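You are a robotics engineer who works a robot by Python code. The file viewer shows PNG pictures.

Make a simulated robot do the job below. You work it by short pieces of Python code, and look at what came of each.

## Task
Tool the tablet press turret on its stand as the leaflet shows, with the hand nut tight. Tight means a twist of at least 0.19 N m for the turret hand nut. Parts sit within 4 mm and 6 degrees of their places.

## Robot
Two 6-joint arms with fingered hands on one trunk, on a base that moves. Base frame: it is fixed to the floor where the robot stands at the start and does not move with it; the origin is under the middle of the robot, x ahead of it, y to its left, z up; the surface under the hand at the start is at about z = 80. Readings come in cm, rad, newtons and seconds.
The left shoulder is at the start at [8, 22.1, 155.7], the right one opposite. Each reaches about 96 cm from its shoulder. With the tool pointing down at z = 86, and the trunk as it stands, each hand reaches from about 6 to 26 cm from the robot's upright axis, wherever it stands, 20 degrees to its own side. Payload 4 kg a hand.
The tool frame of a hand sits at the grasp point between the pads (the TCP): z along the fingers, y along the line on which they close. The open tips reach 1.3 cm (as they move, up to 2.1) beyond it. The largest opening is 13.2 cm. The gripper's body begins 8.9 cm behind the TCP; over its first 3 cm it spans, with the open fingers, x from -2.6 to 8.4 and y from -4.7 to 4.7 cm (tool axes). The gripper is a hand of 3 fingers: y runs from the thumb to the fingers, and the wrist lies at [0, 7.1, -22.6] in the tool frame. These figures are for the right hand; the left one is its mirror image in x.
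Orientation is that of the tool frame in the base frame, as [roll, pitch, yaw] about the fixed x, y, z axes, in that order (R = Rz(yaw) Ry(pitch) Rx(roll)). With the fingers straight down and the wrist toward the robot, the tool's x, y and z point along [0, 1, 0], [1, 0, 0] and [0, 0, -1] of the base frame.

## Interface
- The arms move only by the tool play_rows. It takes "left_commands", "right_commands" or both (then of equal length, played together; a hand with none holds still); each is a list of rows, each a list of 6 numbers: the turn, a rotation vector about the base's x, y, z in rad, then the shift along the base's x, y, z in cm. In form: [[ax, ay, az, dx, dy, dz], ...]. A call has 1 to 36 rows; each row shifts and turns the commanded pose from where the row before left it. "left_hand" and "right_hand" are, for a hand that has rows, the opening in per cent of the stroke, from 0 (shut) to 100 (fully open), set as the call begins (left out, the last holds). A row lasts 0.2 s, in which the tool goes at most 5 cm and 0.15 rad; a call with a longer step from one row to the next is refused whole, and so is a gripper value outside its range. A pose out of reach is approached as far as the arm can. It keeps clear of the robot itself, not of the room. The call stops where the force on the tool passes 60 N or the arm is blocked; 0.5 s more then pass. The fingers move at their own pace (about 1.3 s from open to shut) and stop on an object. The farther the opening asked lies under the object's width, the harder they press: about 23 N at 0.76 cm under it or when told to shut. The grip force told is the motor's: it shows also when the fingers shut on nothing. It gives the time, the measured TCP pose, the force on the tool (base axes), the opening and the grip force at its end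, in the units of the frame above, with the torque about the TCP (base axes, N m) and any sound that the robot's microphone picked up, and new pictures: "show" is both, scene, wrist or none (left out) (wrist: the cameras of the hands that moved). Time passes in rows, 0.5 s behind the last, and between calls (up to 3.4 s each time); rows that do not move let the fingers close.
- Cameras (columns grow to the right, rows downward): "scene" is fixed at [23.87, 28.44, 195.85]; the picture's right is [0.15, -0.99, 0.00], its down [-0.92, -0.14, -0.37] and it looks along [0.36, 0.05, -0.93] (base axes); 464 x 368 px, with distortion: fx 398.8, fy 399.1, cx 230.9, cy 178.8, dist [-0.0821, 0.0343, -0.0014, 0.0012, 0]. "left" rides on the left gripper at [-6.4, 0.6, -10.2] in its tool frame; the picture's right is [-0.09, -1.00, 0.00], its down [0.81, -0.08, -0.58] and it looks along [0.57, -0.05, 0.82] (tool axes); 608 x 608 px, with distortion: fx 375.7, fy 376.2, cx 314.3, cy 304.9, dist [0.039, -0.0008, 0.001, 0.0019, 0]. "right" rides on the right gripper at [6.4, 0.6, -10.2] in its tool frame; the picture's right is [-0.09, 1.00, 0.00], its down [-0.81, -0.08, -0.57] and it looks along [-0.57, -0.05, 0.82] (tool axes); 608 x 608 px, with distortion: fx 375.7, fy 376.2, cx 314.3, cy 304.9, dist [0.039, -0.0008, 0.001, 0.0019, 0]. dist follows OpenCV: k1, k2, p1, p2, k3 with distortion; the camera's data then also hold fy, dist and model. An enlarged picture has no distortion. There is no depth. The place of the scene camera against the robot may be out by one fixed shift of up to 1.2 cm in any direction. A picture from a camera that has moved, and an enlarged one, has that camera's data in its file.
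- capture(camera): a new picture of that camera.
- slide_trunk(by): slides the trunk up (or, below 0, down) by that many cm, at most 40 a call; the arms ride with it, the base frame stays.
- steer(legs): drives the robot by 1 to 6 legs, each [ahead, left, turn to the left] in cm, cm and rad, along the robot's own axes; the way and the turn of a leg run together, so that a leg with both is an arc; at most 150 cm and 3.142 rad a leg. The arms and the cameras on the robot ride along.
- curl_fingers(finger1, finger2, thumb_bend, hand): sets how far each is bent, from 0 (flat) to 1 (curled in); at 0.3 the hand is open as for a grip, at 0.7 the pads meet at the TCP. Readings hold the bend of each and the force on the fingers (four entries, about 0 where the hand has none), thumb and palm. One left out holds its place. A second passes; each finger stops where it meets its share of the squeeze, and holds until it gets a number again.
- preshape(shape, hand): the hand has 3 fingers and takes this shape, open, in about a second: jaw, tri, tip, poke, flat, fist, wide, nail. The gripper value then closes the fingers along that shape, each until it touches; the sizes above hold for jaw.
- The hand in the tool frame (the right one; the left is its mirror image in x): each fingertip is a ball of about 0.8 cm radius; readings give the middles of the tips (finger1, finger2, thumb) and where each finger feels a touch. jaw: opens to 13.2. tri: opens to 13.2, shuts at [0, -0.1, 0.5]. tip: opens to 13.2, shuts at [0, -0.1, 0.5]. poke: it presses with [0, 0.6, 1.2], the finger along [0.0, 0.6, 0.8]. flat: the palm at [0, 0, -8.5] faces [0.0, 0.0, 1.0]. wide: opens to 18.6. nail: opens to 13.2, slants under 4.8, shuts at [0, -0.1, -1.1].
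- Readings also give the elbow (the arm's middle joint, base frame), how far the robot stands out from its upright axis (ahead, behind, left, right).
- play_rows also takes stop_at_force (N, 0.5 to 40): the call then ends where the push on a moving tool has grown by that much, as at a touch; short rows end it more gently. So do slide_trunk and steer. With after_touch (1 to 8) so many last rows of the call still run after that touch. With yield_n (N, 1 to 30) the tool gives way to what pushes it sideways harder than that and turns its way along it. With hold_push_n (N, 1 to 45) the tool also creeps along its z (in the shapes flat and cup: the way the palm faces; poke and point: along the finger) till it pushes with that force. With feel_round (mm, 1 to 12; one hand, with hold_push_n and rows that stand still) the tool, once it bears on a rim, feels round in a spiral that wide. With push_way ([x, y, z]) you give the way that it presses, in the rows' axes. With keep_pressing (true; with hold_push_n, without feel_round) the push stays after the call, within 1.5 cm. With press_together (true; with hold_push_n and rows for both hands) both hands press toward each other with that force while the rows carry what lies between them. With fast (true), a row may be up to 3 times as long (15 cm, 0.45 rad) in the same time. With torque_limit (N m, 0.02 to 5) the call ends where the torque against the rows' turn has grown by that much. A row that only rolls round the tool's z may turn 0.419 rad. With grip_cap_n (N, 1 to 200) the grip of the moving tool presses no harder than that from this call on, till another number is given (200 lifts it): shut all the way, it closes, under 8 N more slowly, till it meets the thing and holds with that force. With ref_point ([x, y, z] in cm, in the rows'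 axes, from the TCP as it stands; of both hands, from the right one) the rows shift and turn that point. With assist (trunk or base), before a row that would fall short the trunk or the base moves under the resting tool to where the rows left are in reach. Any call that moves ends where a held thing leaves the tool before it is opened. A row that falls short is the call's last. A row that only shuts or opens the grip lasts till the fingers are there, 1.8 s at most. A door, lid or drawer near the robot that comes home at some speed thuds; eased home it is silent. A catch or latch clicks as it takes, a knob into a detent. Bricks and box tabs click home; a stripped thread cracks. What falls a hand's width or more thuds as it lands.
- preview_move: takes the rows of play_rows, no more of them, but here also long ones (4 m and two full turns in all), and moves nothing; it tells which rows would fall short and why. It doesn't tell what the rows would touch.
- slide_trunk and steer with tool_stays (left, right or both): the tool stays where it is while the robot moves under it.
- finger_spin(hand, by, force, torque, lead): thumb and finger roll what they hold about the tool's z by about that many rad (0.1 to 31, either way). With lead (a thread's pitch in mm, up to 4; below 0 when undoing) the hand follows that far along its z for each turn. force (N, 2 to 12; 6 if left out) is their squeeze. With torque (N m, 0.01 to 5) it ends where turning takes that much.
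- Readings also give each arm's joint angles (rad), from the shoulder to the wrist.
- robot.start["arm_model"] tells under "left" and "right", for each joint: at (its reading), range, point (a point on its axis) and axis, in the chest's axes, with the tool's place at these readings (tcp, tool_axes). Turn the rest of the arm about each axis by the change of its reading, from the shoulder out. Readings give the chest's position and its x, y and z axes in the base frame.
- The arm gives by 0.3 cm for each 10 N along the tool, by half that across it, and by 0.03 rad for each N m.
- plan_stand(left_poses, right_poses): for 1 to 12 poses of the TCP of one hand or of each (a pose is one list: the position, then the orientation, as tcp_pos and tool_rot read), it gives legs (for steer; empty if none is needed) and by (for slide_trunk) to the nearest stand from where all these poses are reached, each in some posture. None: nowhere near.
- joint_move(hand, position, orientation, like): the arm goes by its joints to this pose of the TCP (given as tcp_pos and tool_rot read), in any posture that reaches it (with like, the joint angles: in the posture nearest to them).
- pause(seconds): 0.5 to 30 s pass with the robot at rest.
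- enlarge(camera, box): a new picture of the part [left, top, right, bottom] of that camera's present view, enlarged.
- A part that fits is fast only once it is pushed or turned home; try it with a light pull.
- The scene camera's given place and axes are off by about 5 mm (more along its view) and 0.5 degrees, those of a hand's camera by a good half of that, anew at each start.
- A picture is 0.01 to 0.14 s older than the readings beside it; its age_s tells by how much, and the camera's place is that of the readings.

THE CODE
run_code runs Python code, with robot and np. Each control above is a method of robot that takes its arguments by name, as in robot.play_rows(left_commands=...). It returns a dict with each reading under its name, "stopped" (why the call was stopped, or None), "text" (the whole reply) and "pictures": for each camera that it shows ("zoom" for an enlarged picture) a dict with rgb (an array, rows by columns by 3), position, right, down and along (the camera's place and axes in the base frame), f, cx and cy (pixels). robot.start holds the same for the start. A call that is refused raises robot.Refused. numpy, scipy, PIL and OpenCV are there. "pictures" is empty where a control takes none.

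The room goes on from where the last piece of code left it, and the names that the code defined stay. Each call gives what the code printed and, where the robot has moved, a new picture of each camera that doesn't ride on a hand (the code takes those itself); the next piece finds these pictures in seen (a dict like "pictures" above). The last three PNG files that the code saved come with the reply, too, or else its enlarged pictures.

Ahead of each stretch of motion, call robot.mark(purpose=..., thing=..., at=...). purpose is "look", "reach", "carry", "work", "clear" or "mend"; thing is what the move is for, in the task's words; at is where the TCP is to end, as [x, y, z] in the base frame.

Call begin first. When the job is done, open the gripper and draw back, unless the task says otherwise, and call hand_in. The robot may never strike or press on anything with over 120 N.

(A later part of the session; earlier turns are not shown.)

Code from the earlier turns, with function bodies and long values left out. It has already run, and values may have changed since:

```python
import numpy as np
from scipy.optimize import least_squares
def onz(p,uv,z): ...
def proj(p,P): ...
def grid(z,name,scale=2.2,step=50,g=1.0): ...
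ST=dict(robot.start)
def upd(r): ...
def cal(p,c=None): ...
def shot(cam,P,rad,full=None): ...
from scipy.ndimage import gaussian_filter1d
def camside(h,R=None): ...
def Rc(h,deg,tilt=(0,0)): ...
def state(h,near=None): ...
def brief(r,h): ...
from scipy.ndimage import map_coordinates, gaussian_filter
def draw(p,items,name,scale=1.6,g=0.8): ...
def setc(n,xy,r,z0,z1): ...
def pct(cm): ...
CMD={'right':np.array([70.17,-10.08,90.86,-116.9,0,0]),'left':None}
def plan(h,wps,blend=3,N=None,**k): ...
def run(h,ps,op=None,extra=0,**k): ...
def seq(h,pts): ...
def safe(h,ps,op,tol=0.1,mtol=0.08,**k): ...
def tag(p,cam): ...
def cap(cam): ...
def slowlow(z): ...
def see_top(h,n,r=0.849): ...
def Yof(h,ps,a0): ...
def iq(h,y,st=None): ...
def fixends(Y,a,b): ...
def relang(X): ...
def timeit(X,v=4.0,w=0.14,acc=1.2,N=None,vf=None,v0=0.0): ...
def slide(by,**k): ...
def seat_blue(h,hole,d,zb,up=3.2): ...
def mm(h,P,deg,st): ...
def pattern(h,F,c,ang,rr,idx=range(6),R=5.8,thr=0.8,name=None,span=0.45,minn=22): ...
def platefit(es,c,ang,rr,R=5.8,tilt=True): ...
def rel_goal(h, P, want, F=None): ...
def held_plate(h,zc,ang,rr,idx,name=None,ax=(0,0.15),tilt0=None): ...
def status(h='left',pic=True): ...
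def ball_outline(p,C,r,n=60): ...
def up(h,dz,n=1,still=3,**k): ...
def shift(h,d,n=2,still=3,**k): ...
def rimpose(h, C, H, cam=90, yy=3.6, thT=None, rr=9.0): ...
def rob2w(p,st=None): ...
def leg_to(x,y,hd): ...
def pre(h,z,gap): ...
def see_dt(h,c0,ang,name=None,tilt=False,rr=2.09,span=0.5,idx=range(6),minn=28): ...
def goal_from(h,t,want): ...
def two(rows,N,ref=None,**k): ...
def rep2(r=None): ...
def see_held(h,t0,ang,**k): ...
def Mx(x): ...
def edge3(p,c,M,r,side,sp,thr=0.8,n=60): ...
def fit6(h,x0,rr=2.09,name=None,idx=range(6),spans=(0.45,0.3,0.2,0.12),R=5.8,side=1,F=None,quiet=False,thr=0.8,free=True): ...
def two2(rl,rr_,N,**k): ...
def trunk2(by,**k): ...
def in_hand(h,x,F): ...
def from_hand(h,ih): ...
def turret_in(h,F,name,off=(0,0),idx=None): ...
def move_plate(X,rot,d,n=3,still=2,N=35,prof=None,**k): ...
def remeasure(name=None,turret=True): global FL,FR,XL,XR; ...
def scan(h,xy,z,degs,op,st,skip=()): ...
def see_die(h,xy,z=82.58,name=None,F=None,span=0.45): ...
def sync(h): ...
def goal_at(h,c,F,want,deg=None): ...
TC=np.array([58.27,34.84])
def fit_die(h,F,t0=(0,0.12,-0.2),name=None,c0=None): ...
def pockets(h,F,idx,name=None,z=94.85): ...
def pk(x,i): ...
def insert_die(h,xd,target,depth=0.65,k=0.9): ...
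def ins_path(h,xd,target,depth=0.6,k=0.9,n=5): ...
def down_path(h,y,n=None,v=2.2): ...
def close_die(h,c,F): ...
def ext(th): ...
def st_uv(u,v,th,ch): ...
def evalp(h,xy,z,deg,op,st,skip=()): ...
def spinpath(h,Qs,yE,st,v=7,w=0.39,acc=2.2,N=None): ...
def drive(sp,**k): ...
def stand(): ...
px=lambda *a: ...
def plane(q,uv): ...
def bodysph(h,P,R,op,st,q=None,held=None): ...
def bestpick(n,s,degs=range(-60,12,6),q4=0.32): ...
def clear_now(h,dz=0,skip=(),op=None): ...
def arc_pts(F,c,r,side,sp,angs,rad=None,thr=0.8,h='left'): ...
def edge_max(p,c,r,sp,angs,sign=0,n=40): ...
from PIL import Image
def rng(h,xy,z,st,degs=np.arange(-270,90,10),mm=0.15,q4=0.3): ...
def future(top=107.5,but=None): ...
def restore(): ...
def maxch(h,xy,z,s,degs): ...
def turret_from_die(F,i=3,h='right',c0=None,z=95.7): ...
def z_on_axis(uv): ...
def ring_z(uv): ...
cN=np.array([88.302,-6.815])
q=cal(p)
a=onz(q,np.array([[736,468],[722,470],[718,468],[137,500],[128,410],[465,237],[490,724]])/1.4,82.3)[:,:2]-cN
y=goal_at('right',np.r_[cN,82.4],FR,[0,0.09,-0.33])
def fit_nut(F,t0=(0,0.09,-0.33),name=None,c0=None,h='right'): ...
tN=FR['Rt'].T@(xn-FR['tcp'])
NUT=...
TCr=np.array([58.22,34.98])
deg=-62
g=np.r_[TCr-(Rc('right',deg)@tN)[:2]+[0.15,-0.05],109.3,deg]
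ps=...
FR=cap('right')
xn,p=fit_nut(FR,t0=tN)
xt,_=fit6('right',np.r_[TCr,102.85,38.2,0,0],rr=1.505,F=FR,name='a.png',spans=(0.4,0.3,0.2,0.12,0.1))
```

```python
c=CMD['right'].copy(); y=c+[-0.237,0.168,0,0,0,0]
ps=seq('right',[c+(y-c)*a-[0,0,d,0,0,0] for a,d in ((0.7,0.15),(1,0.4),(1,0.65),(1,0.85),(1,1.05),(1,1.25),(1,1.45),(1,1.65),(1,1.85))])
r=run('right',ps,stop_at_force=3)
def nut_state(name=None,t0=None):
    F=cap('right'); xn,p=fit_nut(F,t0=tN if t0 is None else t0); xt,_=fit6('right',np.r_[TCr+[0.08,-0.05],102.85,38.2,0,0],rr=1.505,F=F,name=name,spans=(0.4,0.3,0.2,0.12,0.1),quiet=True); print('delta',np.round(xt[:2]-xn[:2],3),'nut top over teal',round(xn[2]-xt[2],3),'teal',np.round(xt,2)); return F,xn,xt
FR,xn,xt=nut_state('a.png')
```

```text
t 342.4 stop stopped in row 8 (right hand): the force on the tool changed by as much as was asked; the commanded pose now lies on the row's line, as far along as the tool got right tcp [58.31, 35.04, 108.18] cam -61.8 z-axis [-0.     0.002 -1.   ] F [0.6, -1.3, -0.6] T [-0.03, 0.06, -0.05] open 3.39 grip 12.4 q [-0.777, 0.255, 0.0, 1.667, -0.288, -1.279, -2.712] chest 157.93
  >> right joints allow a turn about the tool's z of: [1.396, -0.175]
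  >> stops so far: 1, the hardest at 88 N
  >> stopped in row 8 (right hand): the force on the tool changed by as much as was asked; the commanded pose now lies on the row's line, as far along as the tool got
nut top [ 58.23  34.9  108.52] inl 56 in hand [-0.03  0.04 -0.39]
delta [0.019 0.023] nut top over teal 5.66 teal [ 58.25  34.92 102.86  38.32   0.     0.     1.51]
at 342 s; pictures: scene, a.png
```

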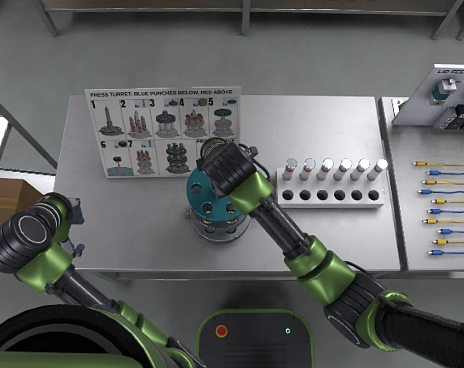

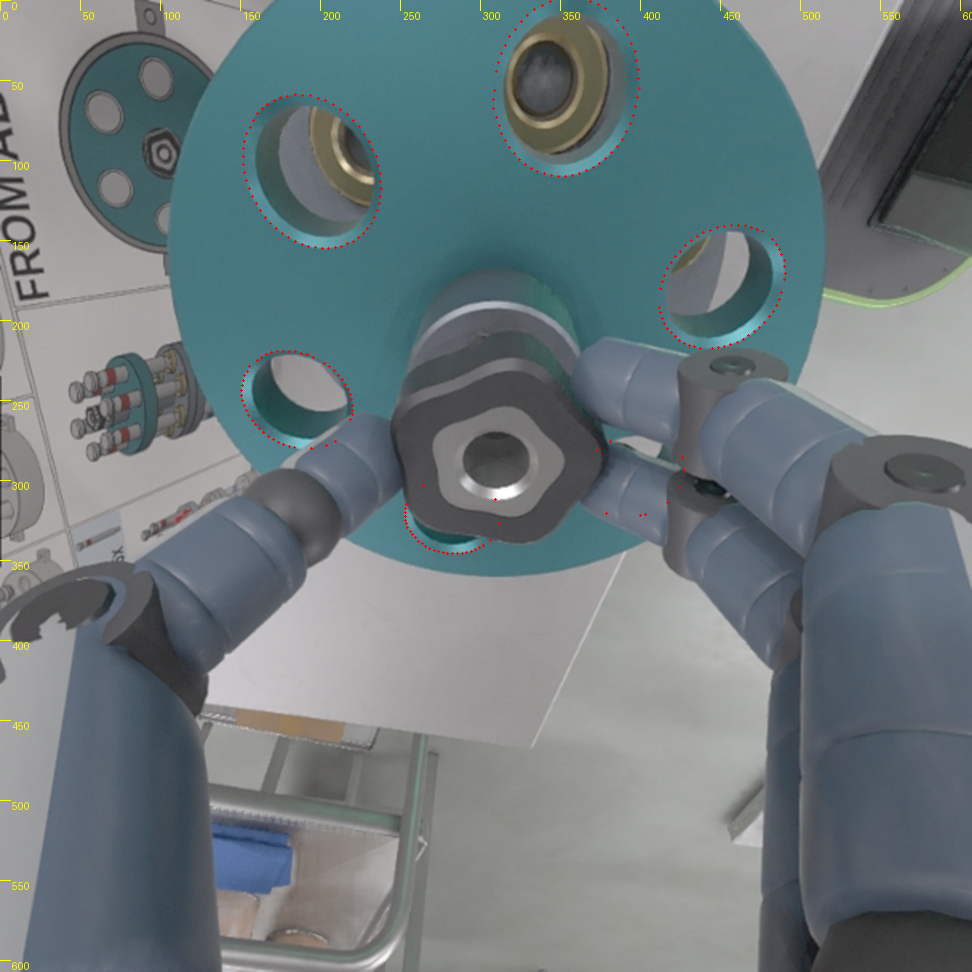

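```python
robot.mark(purpose='work',thing='turret hand nut',at=[float(TCr[0]),float(TCr[1]),107.0])
ref=FR['Rt']@np.r_[(FR['Rt'].T@(xn-FR['tcp']))[:2],0]
rows=[[0,0,-a,0,0,0] for a in (0.08,0.145,0.145,0.145,0.145,0.145,0.145,0.145,0.12)]
r=upd(robot.play_rows(right_commands=rows,hold_push_n=3,torque_limit=0.2,ref_point=[float(v) for v in ref])); brief(r,'right'); CMD['right']=state('right',near=-120); print(r['text'][-500:])
FR,xn,xt=nut_state('a.png')
```

```text
t 344.7 stop None right tcp [58.26, 34.98, 108.06] cam -131.3 z-axis [ 0.003  0.    -1.   ] F [2.3, -0.9, 2.6] T [0.06, 0.0, 0.06] open 3.4 grip 11.9 q [-0.853, 0.443, 0.0, 1.386, -0.73, -1.864, -1.62] chest 157.93
  >> right joints allow a turn about the tool's z of: [0.175, -1.396]
  >> stops so far: 1, the hardest at 88 N
0.86, 1.92, 0.47], [0.05, -1.85, 0.32]]
right_joint angles: [-0.853, 0.443, 0.0, 1.386, -0.73, -1.864, -1.62]
right_elbow: [34.69, 10.41, 125.57]
right joints allow a turn about the tool's z of: [0.175, -1.396]
trunk travel left (down, up): [-83.1, 0.9]
robot x, y, heading: [13.02, 14.63, 0.154]
stands out: [53.2, 29.0, 52.0, 32.0]
chest position: [12.87, 15.02, 157.93]
chest axes: [[0.9884, 0.1518, -0.0019], [-0.1518, 0.9884, -0.0012], [0.0017, 0.0015, 1.0]]
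stops so far: 1, the hardest at 88 N
nut top [ 58.24  34.84 108.4 ] inl 66 in hand [-0.05 -0.   -0.41]
delta [-0.007  0.01 ] nut top over teal 5.618 teal [ 58.23  34.85 102.79  38.08  -0.     0.     1.52]
at 345 s; pictures: scene, a.png
```

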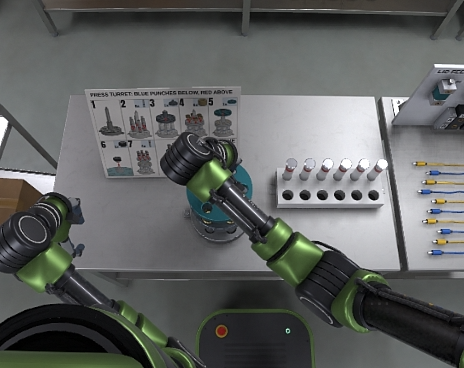

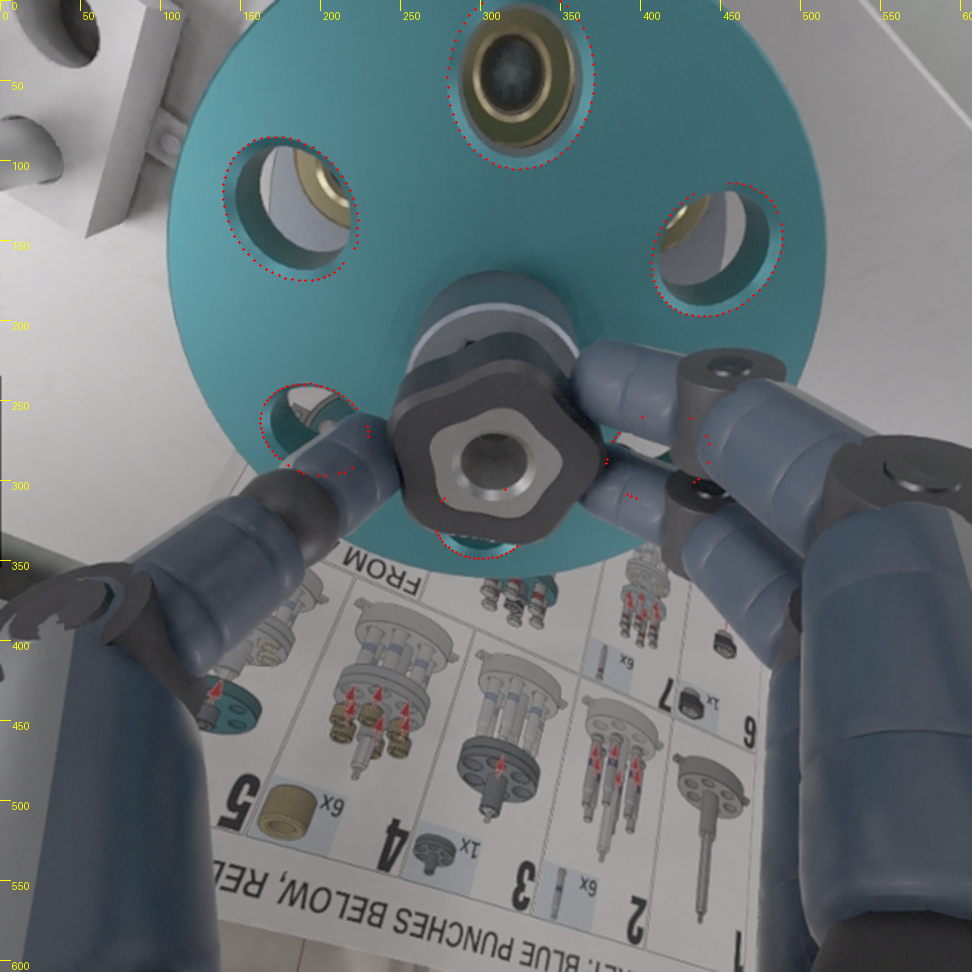

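```python
r=upd(robot.preshape(shape='tip',hand='right')); brief(r,'right'); print(ST['right_fingertips'],ST['right_bend'],ST['right_shape'])
FR,xn,xt=nut_state('a.png',t0=(-0.05,0,-0.41))
```

```text
t 345.6 stop None right tcp [58.28, 34.94, 107.97] cam -131.3 z-axis [ 0.001 -0.003 -1.   ] F [0.2, -0.2, -0.6] T [0.01, -0.02, 0.01] open 13.04 grip 0.0 q [-0.853, 0.447, 0.0, 1.379, -0.728, -1.864, -1.62] chest 157.93
  >> stops so far: 1, the hardest at 88 N
[[1.18, 6.91, 0.66], [-1.2, 6.9, 0.68], [-0.01, -7.32, 0.49]] [0.33, 0.33, 0.3] tip
nut top [ 58.28  34.9  108.47] inl 65 in hand [-0.03 -0.05 -0.5 ]
delta [-0.006  0.017] nut top over teal 5.616 teal [ 58.28  34.91 102.85  38.17   0.     0.     1.51]
at 346 s; pictures: scene, a.png
```

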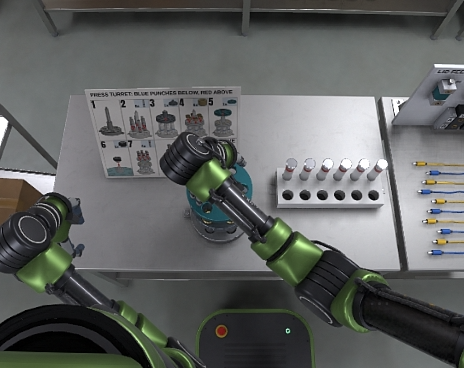

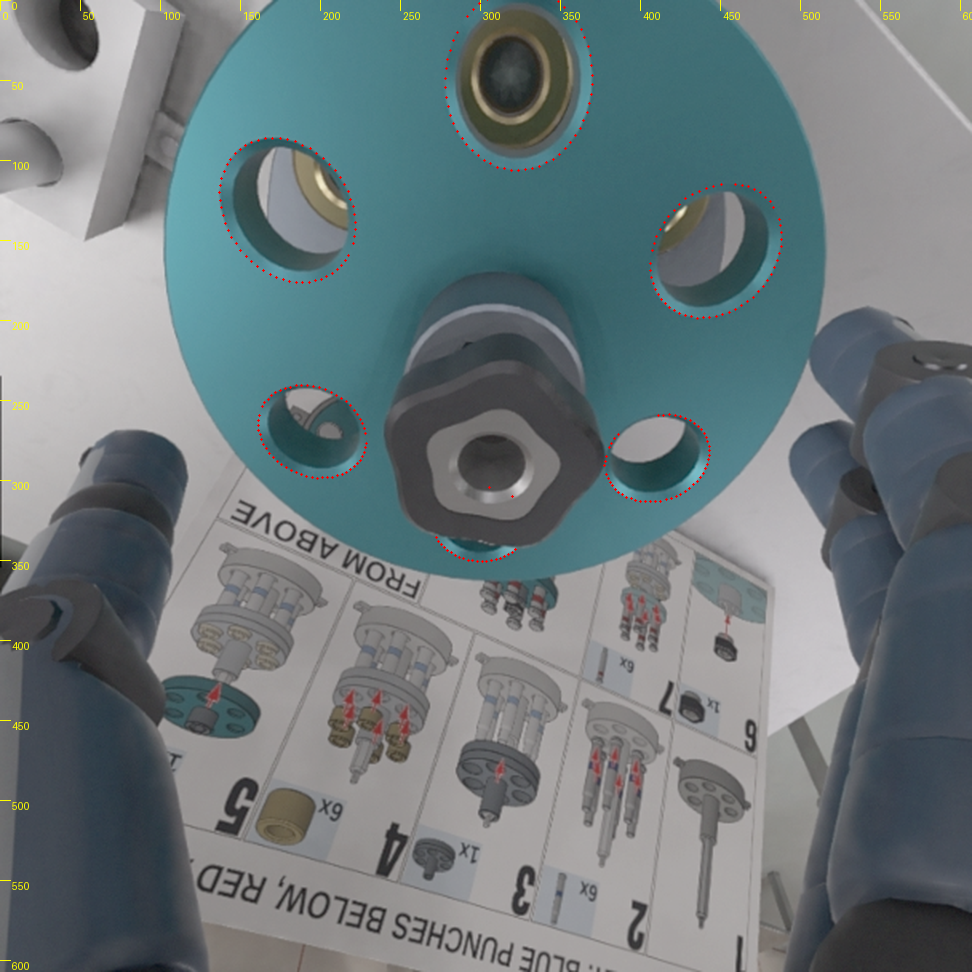

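```python
tN=FR['Rt'].T@(xn-FR['tcp']); c=CMD['right']=state('right',near=-130)
deg=c[3]+69; y=np.r_[c[:3]+(xn-FR['tcp'])-Rc('right',deg)@np.array([0,0.03,-0.42]),deg,0,0]; print(y-c)
ps=plan('right',[y],v=4,w=0.145,acc=2.0); r=run('right',ps,5.3)
FR,xn,xt=nut_state(t0=(0,0.03,-0.42))
t=FR['Rt'].T@(xn-FR['tcp'])
if np.linalg.norm(t[:2]-[0,0.03])<0.2:
    r=upd(robot.finger_spin(hand='right',by=3.7,force=8,torque=0.25,lead=2.0)); brief(r,'right'); print(r['text'][-700:]); CMD['right']=state('right',near=-100)
    FR,xn,xt=nut_state('a.png',t0=(0,0.03,-0.42))
```

```text
[ 0.08   0.007  0.076 69.     0.003  0.001]
t 348.2 stop None right tcp [58.42, 35.07, 108.02] cam -62.5 z-axis [-0.001 -0.002 -1.   ] F [-0.4, 0.0, 0.7] T [-0.01, 0.01, 0.0] open 5.34 grip 0.2 q [-0.777, 0.257, 0.0, 1.663, -0.295, -1.286, -2.704] chest 157.93
  >> right joints allow a turn about the tool's z of: [1.396, -0.175]
  >> stops so far: 1, the hardest at 88 N
   err [ 0.06   0.123 -0.026 -0.188 -0.002  0.001]
nut top [ 58.18  34.94 108.54] inl 59 in hand [-0.11  0.02 -0.39]
delta [0.019 0.003] nut top over teal 5.612 teal [ 58.2   34.94 102.93  38.38  -0.     0.     1.51]
t 384.5 stop None right tcp [58.24, 34.88, 107.88] cam -94.2 z-axis [-0.009  0.005 -1.   ] F [-0.8, -0.7, 0.3] T [0.03, 0.0, -0.02] open 4.52 grip 0.0 q [-0.833, 0.326, 0.0, 1.56, -0.588, -1.513, -2.161] chest 157.93
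  >> stops so far: 1, the hardest at 88 N
  >> fingers rolled: 3.7
  >> strokes: 5
0.13, -0.26]
right_wrist_torque: [0.03, 0.0, -0.02]
right_opening: 4.52
right_grip_force: 0.0
right_shape: tip
right_bend: [0.56, 0.57, 0.56]
right_finger forces: [0.0, 0.0, 0.0, 0.1, 0.1, 0.1]
right_fingertips: [[1.17, 3.07, 0.54], [-1.22, 2.97, 0.54], [0.01, -3.05, 0.4]]
right_joint angles: [-0.833, 0.326, 0.0, 1.56, -0.588, -1.513, -2.161]
right_elbow: [32.59, 7.34, 123.52]
trunk travel left (down, up): [-83.1, 0.9]
robot x, y, heading: [13.02, 14.64, 0.154]
stands out: [55.2, 29.0, 52.0, 32.0]
chest position: [12.83, 15.01, 157.93]
chest axes: [[0.9884, 0.1518, -0.0016], [-0.1518, 0.9884, -0.0012], [0.0014, 0.0014, 1.0]]
stops so far: 1, the hardest at 88 N
fingers rolled: 3.7
strokes: 5
nut top [ 58.31  34.87 108.25] inl 69 in hand [-0.04  0.   -0.48]
delta [0.02  0.003] nut top over teal 5.515 teal [ 58.33  34.87 102.74  38.27  -0.    -0.     1.51]
at 385 s; pictures: scene, a.png
```

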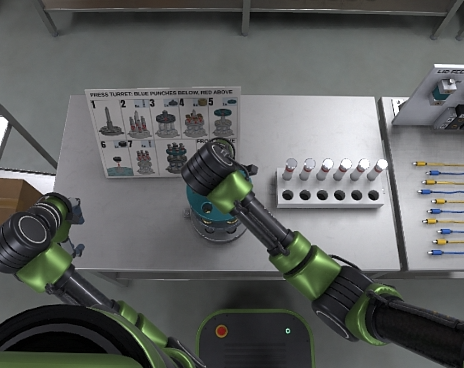

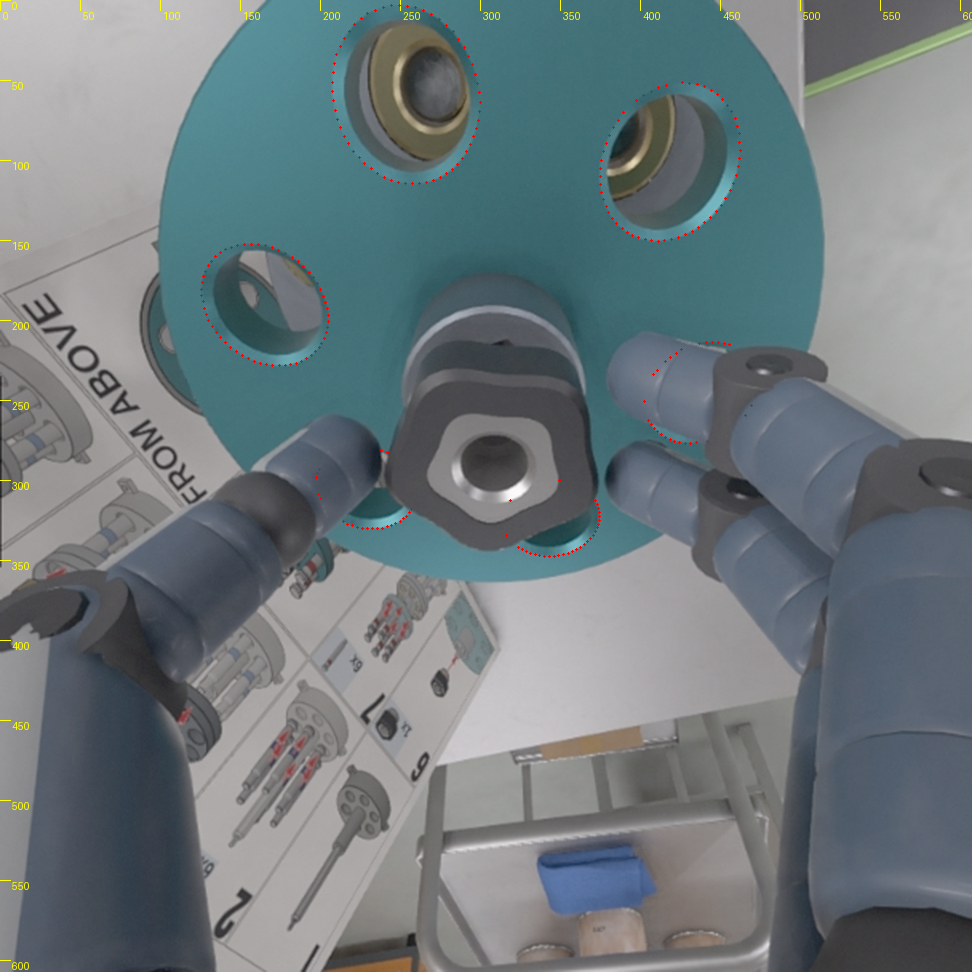

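```python
def lobes(F,xn,h='right',name=None):
    p=shot(h,xn,2.4,F); q=cal(p); img=gaussian_filter(p['rgb'].astype(float).mean(2),1.0); A=np.arange(120)*np.pi/60; rs=np.arange(0.92,1.6,0.005); out=[]
    for a in A:
        uv=proj(q,xn+np.outer(rs,[np.cos(a),np.sin(a),0])); v=map_coordinates(img,[uv[:,1],uv[:,0]],order=1); out.append(rs[np.argmax(np.abs(gaussian_filter1d(np.gradient(v),2)))])
    out=np.array(out); s=least_squares(lambda x:x[0]+x[1]*np.cos(5*A)+x[2]*np.sin(5*A)+x[3]*np.cos(A)+x[4]*np.sin(A)-out,[1.2,0,0,0,0],loss='cauchy',f_scale=0.02).x
    return np.degrees(np.arctan2(s[2],s[1]))/5,np.hypot(s[1],s[2]),s[0]
lb=lobes(FR,xn); print(lb,'cams',[round(lb[0]+90-72*k,1) for k in range(1,5)],CMD['right'])
c=CMD['right']
for rows in ([[0,0,0.41,0,0,0]],[[0,0,0.41,0,0,-0.02]]):
    print(robot.preview_move(right_commands=rows)['text'][:150])
```

```text
(np.float64(2.7767463060892164), np.float64(0.08188988099026713), np.float64(1.1947942081440497)) cams [np.float64(20.8), np.float64(-51.2), np.float64(-123.2), np.float64(-195.2)] [ 58.24   34.88  107.88  -94.193   0.005   0.009]
every row is in reach
right fingertips at the last pose, as now bent (base frame): [[55.8, 32.9, 107.4], [55.1, 35.2, 107.4], [61.2, 36.1, 107.4]]
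every row is in reach
right fingertips at the last pose, as now bent (base frame): [[55.8, 32.9, 107.4], [55.1, 35.2, 107.4], [61.2, 36.1, 107.4]]
at 385 s; pictures: scene, 1208_zoom.png
```

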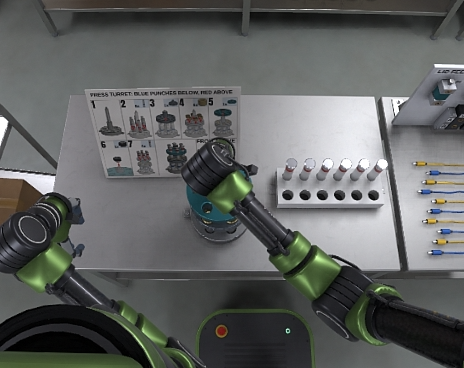

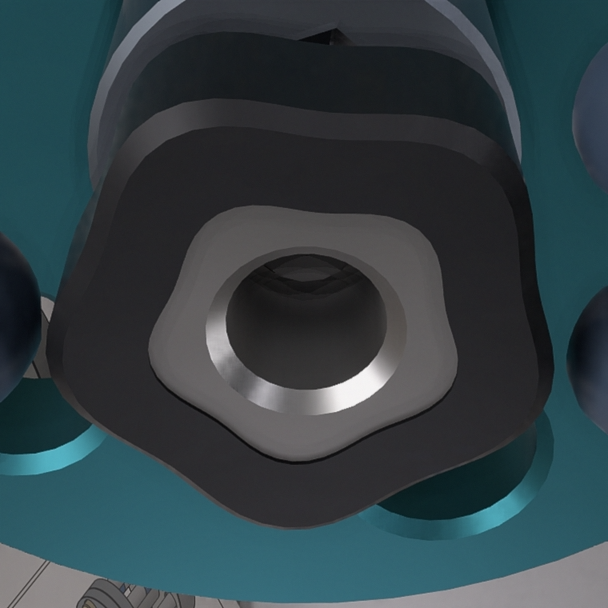

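```python
c=CMD['right']=state('right',near=-100); deg=-60
y=np.r_[c[:3]+(xn-FR['tcp'])-Rc('right',deg)@np.array([0,0.05,-0.42]),deg,0,0]; print(y-c)
r=run('right',plan('right',[y],v=4,w=0.145,acc=2.0),4.9)
PROF=np.array([0.24,0.39,0.39,0.2366])
def stroke(lim=0.2,cap_=9,prof=PROF):
    r=upd(robot.play_rows(right_commands=[[0.]*6]+[[0,0,-float(a),0,0,0] for a in prof],right_hand=pct(2.4),grip_cap_n=cap_,torque_limit=lim)); return r
def back(ang=PROF.sum(),d=(0,0,-0.035)):
    r=upd(robot.play_rows(right_commands=[[0,0,0,*[float(v) for v in d]]]+[[0,0,float(a*ang/PROF.sum()),0,0,0] for a in PROF],right_hand=pct(4.9))); return r
r=stroke(); brief(r,'right'); print(ST['right_finger forces'])
FR,xn,xt=nut_state('a.png',t0=(0,0.03,-0.42)); print(lobes(FR,xn))
```

```text
[ 0.047  0.069  0.062 34.193 -0.005 -0.009]
t 386.2 stop None right tcp [58.43, 35.01, 107.84] cam -59.7 z-axis [ 0.002 -0.002 -1.   ] F [0.2, -0.4, 0.1] T [0.0, 0.01, 0.01] open 4.87 grip 0.0 q [-0.773, 0.255, 0.0, 1.663, -0.265, -1.267, -2.752] chest 157.93
  >> right joints allow a turn about the tool's z of: [1.396, -0.175]
  >> stops so far: 1, the hardest at 88 N
   err [ 0.143  0.061 -0.102  0.298 -0.002 -0.002]
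t 388.2 stop None right tcp [58.3, 34.97, 107.91] cam -132.1 z-axis [ 0.002 -0.007 -1.   ] F [-0.4, -2.0, -0.5] T [0.01, 0.0, 0.02] open 3.52 grip 8.5 q [-0.853, 0.452, 0.0, 1.367, -0.73, -1.869, -1.607] chest 157.93
  >> right joints allow a turn about the tool's z of: [0.175, -1.396]
  >> stops so far: 1, the hardest at 88 N
[4.3, 3.0, 0.0, 0.0, 8.1, 0.0]
nut top [ 58.16  34.87 108.24] inl 62 in hand [ 0.02  0.04 -0.49]
delta [0.009 0.013] nut top over teal 5.482 teal [ 58.17  34.88 102.76  38.24   0.    -0.     1.51]
(np.float64(3.5611875712847287), np.float64(0.0827929532386507), np.float64(1.1949372760691634))
at 388 s; pictures: scene, a.png
```

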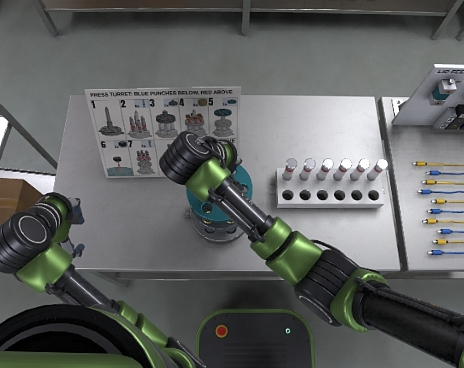

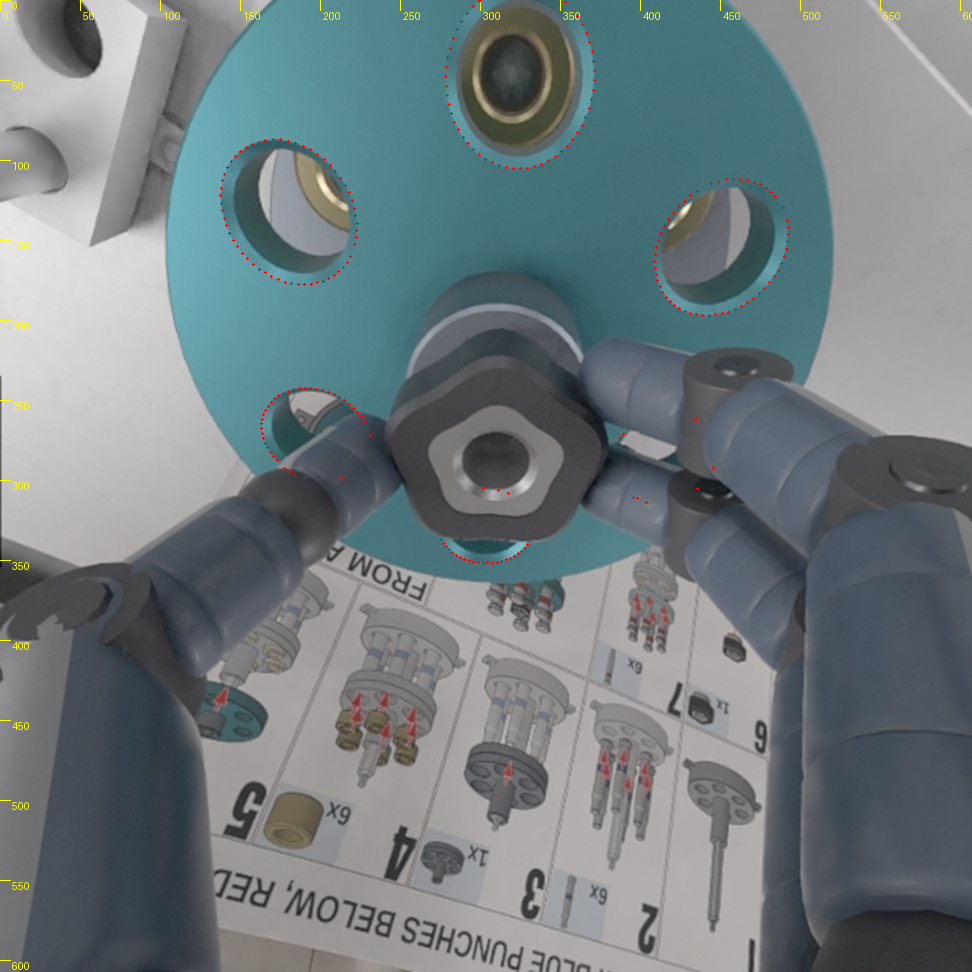

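```python
def cycles(n,**k):
    for i in range(n):
        r=back()
        if r['stopped']: print('back stopped',r['stopped']); brief(r,'right'); return False
        r=stroke(**k); print(round(ST['clock'],1),'cam',round(camside('right'),1),'F',ST['right_wrist_force'],'T',ST['right_wrist_torque'],'op',ST['right_opening'],r['stopped'] or '',r.get('sound',''))
        if r['stopped']: brief(r,'right'); return False
    return True
ok=cycles(3)
FR,xn,xt=nut_state(t0=(0,0.03,-0.45)); print(lobes(FR,xn))
if ok:
    ok=cycles(7); FR,xn,xt=nut_state('a.png',t0=(0,0.03,-0.45)); print(lobes(FR,xn))
```

```text
392.6 cam -132.2 F [-0.7, -1.0, -0.5] T [0.03, 0.02, 0.01] op 3.53  
397.0 cam -131.7 F [2.2, -0.4, -0.2] T [0.0, 0.0, 0.03] op 3.44  
401.5 cam -131.8 F [1.6, -2.2, 0.5] T [0.01, -0.01, 0.04] op 3.57  
nut top [ 58.16  34.97 108.2 ] inl 65 in hand [-0.01  0.03 -0.49]
delta [0.005 0.014] nut top over teal 5.379 teal [ 58.16  34.98 102.83  38.19   0.    -0.     1.51]
(np.float64(6.772854956850421), np.float64(0.08258278617380975), np.float64(1.1949025284591055))
405.9 cam -132.1 F [1.0, -0.5, -0.5] T [0.0, 0.0, 0.0] op 3.49  
410.3 cam -132.2 F [1.1, -2.1, 0.8] T [0.02, 0.03, 0.05] op 3.44  
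414.7 cam -131.8 F [2.7, -0.5, -0.9] T [-0.01, 0.0, 0.06] op 3.57  
419.1 cam -132.1 F [0.3, -1.0, 0.2] T [0.02, 0.0, 0.04] op 3.51  
423.4 cam -132.0 F [-0.5, -1.7, 0.1] T [0.02, 0.01, 0.06] op 3.54  
427.8 cam -131.9 F [2.5, 0.6, -0.5] T [-0.05, -0.03, 0.06] op 3.6  
432.2 cam -132.1 F [2.9, -0.4, 0.3] T [-0.02, -0.02, 0.07] op 3.47  
nut top [ 58.35  34.96 108.02] inl 61 in hand [ 0.03  0.06 -0.45]
delta [0.021 0.015] nut top over teal 5.146 teal [ 58.37  34.98 102.88  38.24  -0.    -0.     1.51]
(np.float64(10.412371808476637), np.float64(0.08270553344585643), np.float64(1.1942823272490801))
at 432 s; pictures: scene, a.png
```

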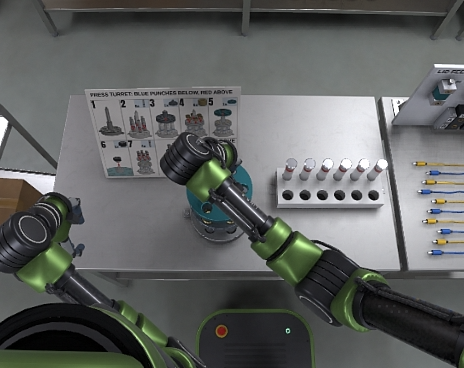

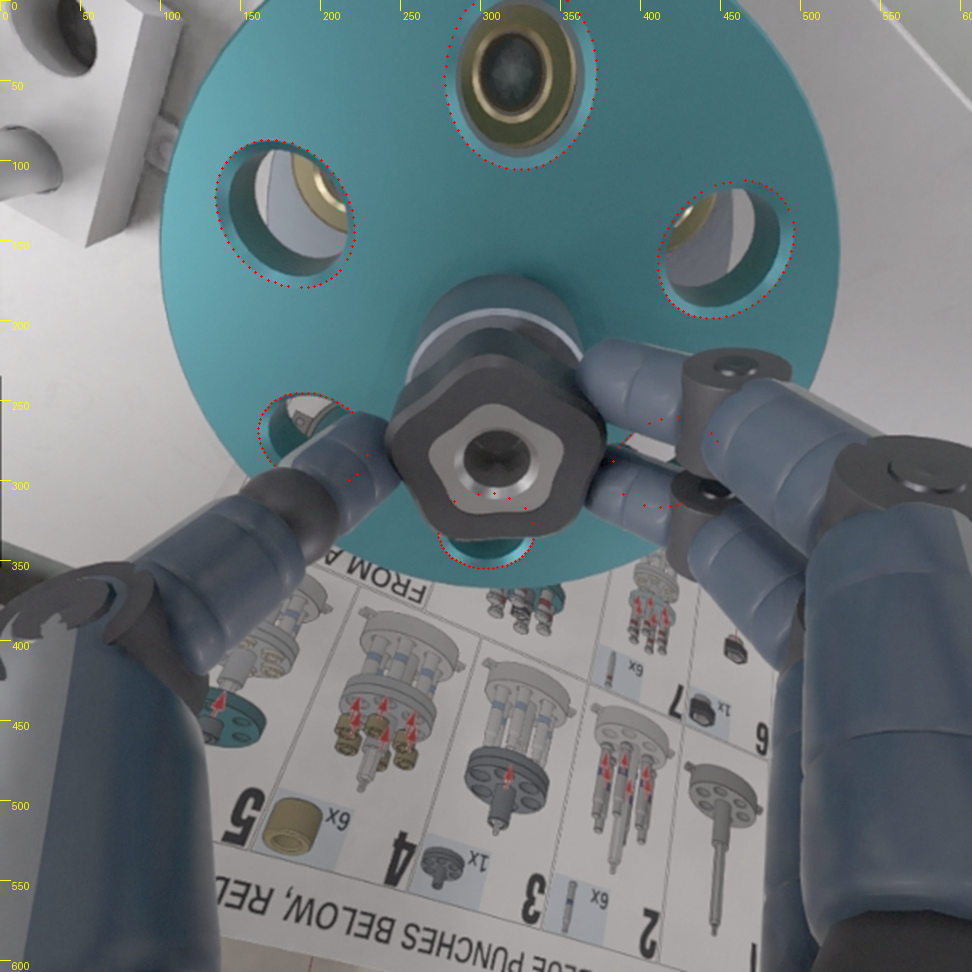

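```python
PROF=np.array([0.245,0.4,0.4,0.24])
def stroke(lim=0.2,cap_=9,prof=None):
    prof=PROF if prof is None else prof
    r=upd(robot.play_rows(right_commands=[[0.]*6]+[[0,0,-float(a),0,0,0] for a in prof],right_hand=pct(2.4),grip_cap_n=cap_,torque_limit=lim)); return r
def back(ang=None,d=(0,0,-0.034)):
    ang=PROF.sum() if ang is None else ang
    r=upd(robot.play_rows(right_commands=[[0,0,0,*[float(v) for v in d]]]+[[0,0,float(a*ang/PROF.sum()),0,0,0] for a in PROF],right_hand=pct(4.9))); return r
r=back(ang=1.2566); r=stroke(); brief(r,'right')
ok=(not r['stopped']) and cycles(10); FR,xn,xt=nut_state('a.png',t0=(0,0.03,-0.45)); print(lobes(FR,xn))
```

```text
t 436.6 stop None right tcp [58.3, 34.94, 107.41] cam -133.5 z-axis [ 0.001 -0.007 -1.   ] F [-0.6, -2.5, -0.4] T [0.05, 0.02, 0.0] open 3.5 grip 9.5 q [-0.852, 0.456, 0.0, 1.347, -0.728, -1.873, -1.58] chest 157.78
  >> right joints allow a turn about the tool's z of: [0.175, -1.396]
  >> stops so far: 1, the hardest at 88 N
441.1 cam -133.5 F [2.9, -0.3, -0.1] T [0.03, 0.0, 0.03] op 3.53  
445.5 cam -133.4 F [2.4, -0.3, 0.7] T [0.06, -0.01, 0.05] op 3.43  
449.9 cam -133.5 F [1.1, -3.1, -0.8] T [0.03, 0.03, 0.07] op 3.54  
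454.3 cam -133.5 F [1.9, 0.2, -0.3] T [0.04, 0.05, 0.19] op 3.38  
459.1 cam -96.9 F [0.3, 0.3, 0.2] T [-0.03, 0.04, -0.13] op 3.38 stopped in row 4 (right hand): the torque grew by the amount asked; the commanded pose is now the measured one 
t 459.1 stop stopped in row 4 (right hand): the torque grew by the amount asked; the commanded pose is now the measured one right tcp [58.19, 34.88, 107.3] cam -96.9 z-axis [-0.004 -0.004 -1.   ] F [0.3, 0.3, 0.2] T [-0.03, 0.04, -0.13] open 3.38 grip 8.5 q [-0.836, 0.33, 0.0, 1.536, -0.611, -1.524, -2.114] chest 158.0
  >> right joints allow a turn about the tool's z of: [0.873, -0.873]
  >> stops so far: 1, the hardest at 88 N
  >> stopped in row 4 (right hand): the torque grew by the amount asked; the commanded pose is now the measured one
nut top [ 58.49  35.92 105.96] inl 36 in hand [-1.18 -0.1   1.29]
delta [-0.222 -1.006] nut top over teal 3.123 teal [ 58.27  34.91 102.84  38.24   0.    -0.     1.51]
(np.float64(-1.09134210757067), np.float64(0.07474711033731805), np.float64(1.2266728414794652))
at 459 s; pictures: scene, a.png
```

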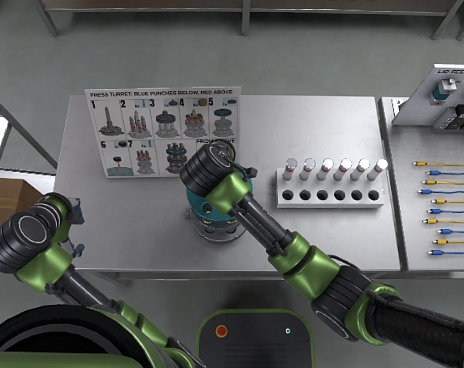

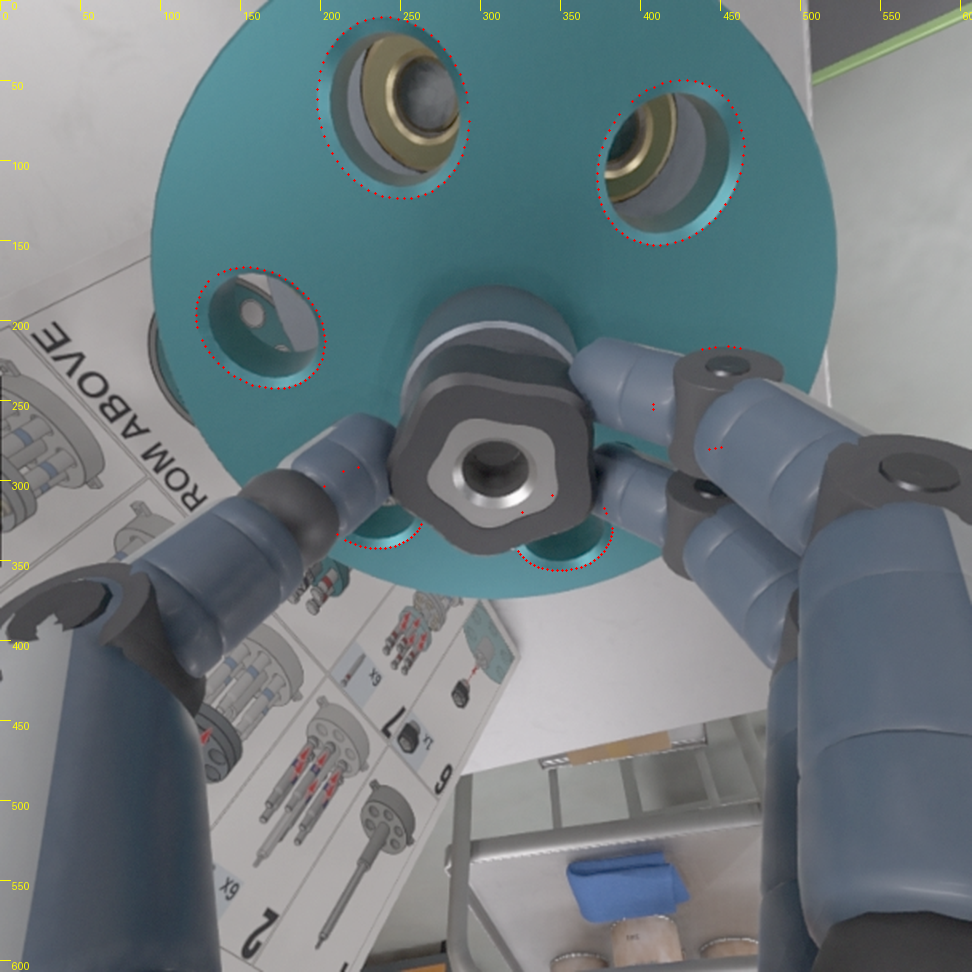

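```python
CMD['right']=state('right',near=-100)
xn,p=fit_nut(FR,c0=np.r_[xt[:2],xt[2]+4.97],name='c.png'); print(xn[2]-xt[2],xt[:2]-xn[:2],lobes(FR,xn))
FL=cap('left'); grid(FL,'a.png',1.2); u=proj(cal(FL),np.array([[58.27,34.9,105.5]]))[0]; print(u)
p=tag(robot.enlarge(camera='left',box=[int(u[0]-50),int(u[1]-50),int(u[0]+50),int(u[1]+50)])['pictures']['zoom'],'left'); grid(p,'b.png',1.6,g=0.7)
```

```text
nut top [ 58.26  34.9  107.79] inl 70 in hand [-0.14  0.01 -0.54]
4.9562477580000035 [0.009 0.014] (np.float64(-4.525364755840207), np.float64(0.08186387783632215), np.float64(1.1945060094849815))
[444.868 506.928]
at 459 s; pictures: c.png, a.png, b.png
```

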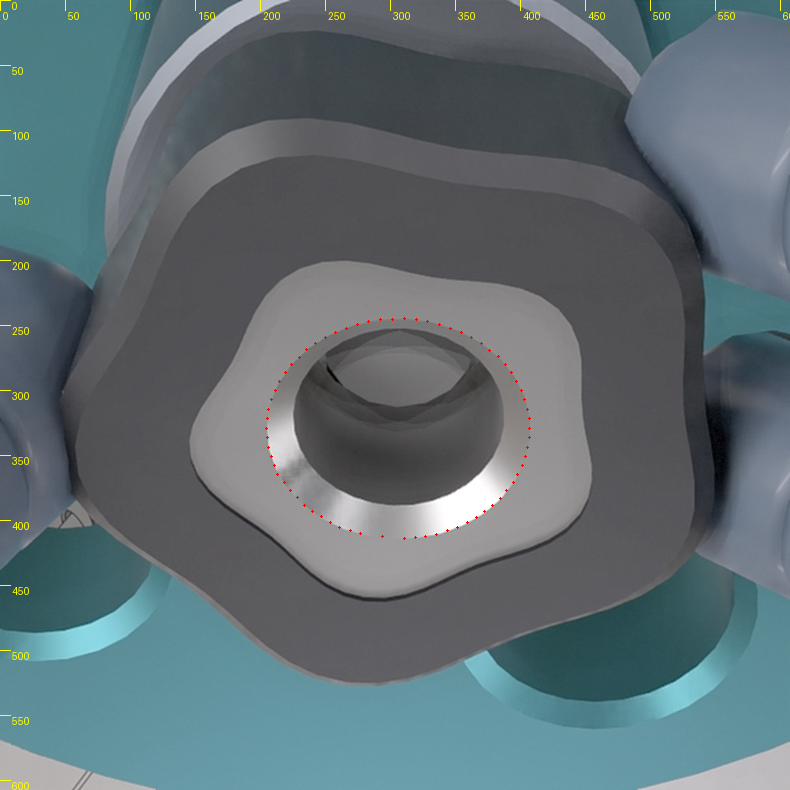

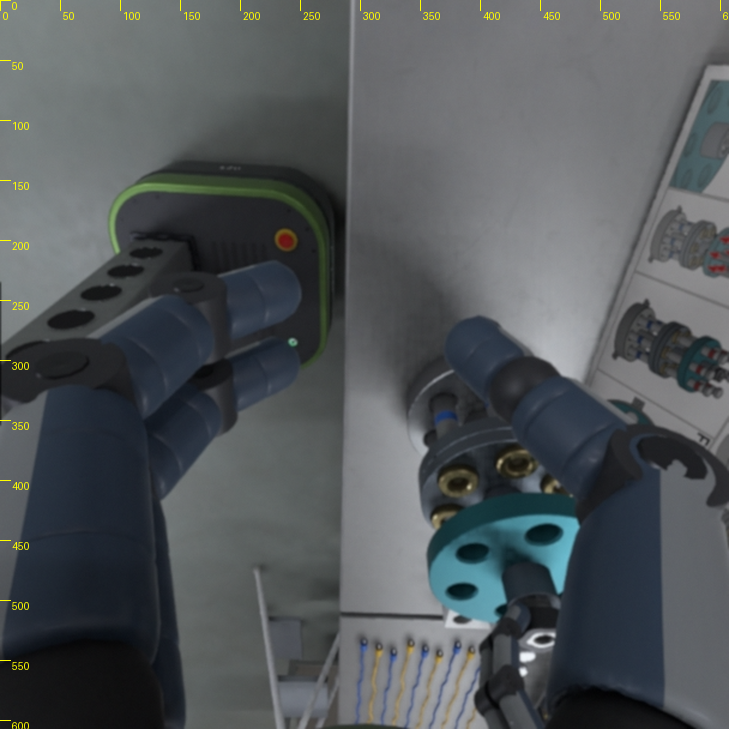

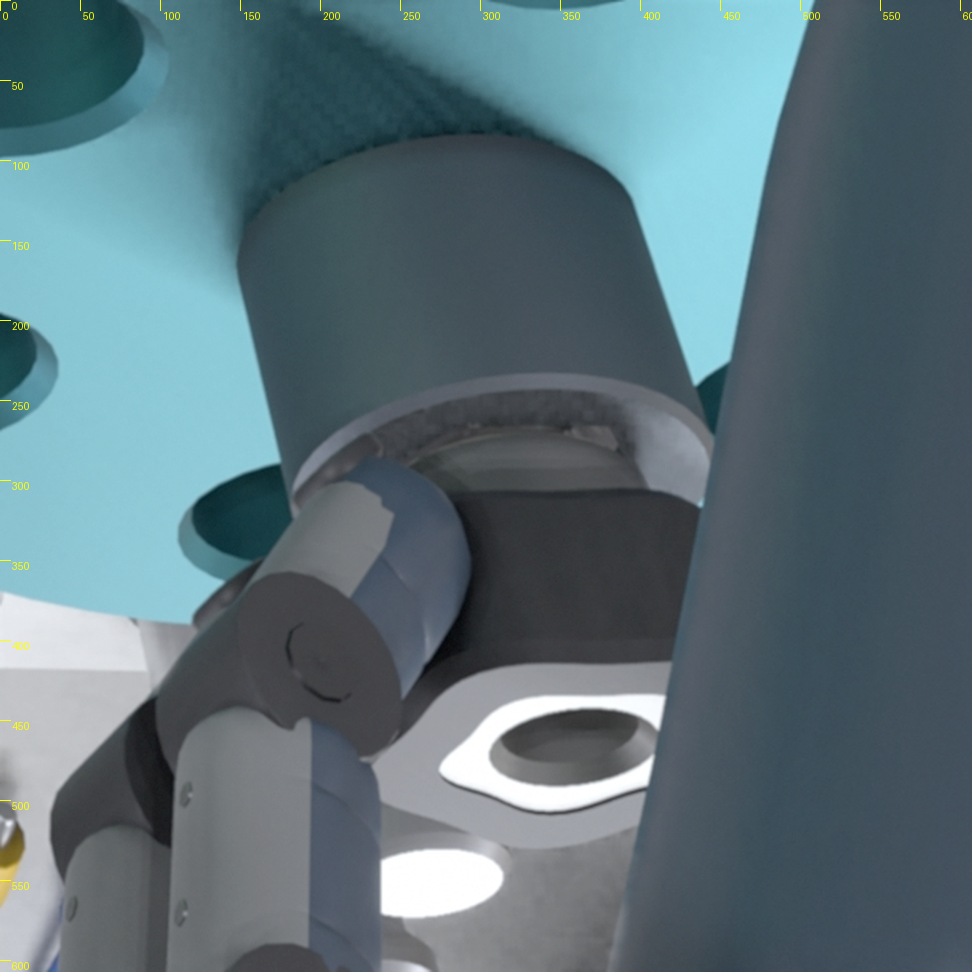

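```python
q=cal(p); S=1.6
def rfit(uv,r,c0): 
    s=least_squares(lambda x:np.linalg.norm(onz(q,np.array(uv)/S,x[2])[:,:2]-x[:2],axis=1)-r,c0); return s.x
# the hub's foot on the teal plate fixes the axis
foot=np.array([[240,240],[262,205],[310,172],[380,146],[470,134],[550,143],[600,165],[628,190]])
zT=102.84; P=onz(q,foot/S,zT)[:,:2]; s=least_squares(lambda x:np.linalg.norm(P-x[:2],axis=1)-x[2],[58.3,34.9,2.1]); print('foot',s.x); ax=least_squares(lambda x:np.linalg.norm(P-x[:2],axis=1)-2.1,[58.3,34.9]).x
def zr(uv,zs): return [(round(z-zT,2),np.round(np.linalg.norm(onz(q,np.array(uv)/S,z)[:,:2]-ax,axis=1),2).tolist()) for z in zs]
print('hub flat edge',zr([[400,420],[470,398],[545,390],[620,398]],zT+np.arange(2.4,2.9,0.1)))
print('collar low edge',zr([[420,455],[470,437],[545,428],[600,438],[632,455]],zT+np.arange(2.4,3.1,0.1)))
print('bore top',zr([[490,755],[590,709],[560,786]],zT+np.arange(4.6,5.2,0.1)))
im=np.clip((p['rgb'].astype(float)-40)*2.2,0,255).astype(np.uint8); Image.fromarray(im[200:400,200:460]).resize((1040,800),Image.LANCZOS).rotate(180).save('a.png')
```

```text
foot [58.39 34.88  2.1 ]
hub flat edge [(np.float64(2.4), [1.57, 1.56, 1.6, 1.71]), (np.float64(2.5), [1.75, 1.75, 1.78, 1.83]), (np.float64(2.6), [1.92, 1.95, 1.97, 1.97]), (np.float64(2.7), [2.11, 2.15, 2.15, 2.12]), (np.float64(2.8), [2.29, 2.34, 2.34, 2.28])]
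collar low edge [(np.float64(2.4), [0.94, 0.83, 0.93, 1.12, 1.32]), (np.float64(2.5), [1.08, 1.03, 1.1, 1.19, 1.32]), (np.float64(2.6), [1.24, 1.23, 1.27, 1.3, 1.35]), (np.float64(2.7), [1.41, 1.43, 1.45, 1.43, 1.41]), (np.float64(2.8), [1.59, 1.63, 1.64, 1.57, 1.49]), (np.float64(2.9), [1.77, 1.83, 1.83, 1.72, 1.6]), (np.float64(3.0), [1.96, 2.03, 2.02, 1.89, 1.73]), (np.float64(3.1), [2.15, 2.23, 2.22, 2.06, 1.87])]
bore top [(np.float64(4.6), [1.13, 0.29, 1.69]), (np.float64(4.7), [0.98, 0.24, 1.46]), (np.float64(4.8), [0.86, 0.37, 1.22]), (np.float64(4.9), [0.8, 0.57, 0.98]), (np.float64(5.0), [0.8, 0.79, 0.75]), (np.float64(5.1), [0.87, 1.01, 0.53]), (np.float64(5.2), [0.99, 1.24, 0.33])]
at 459 s; pictures: a.png
```

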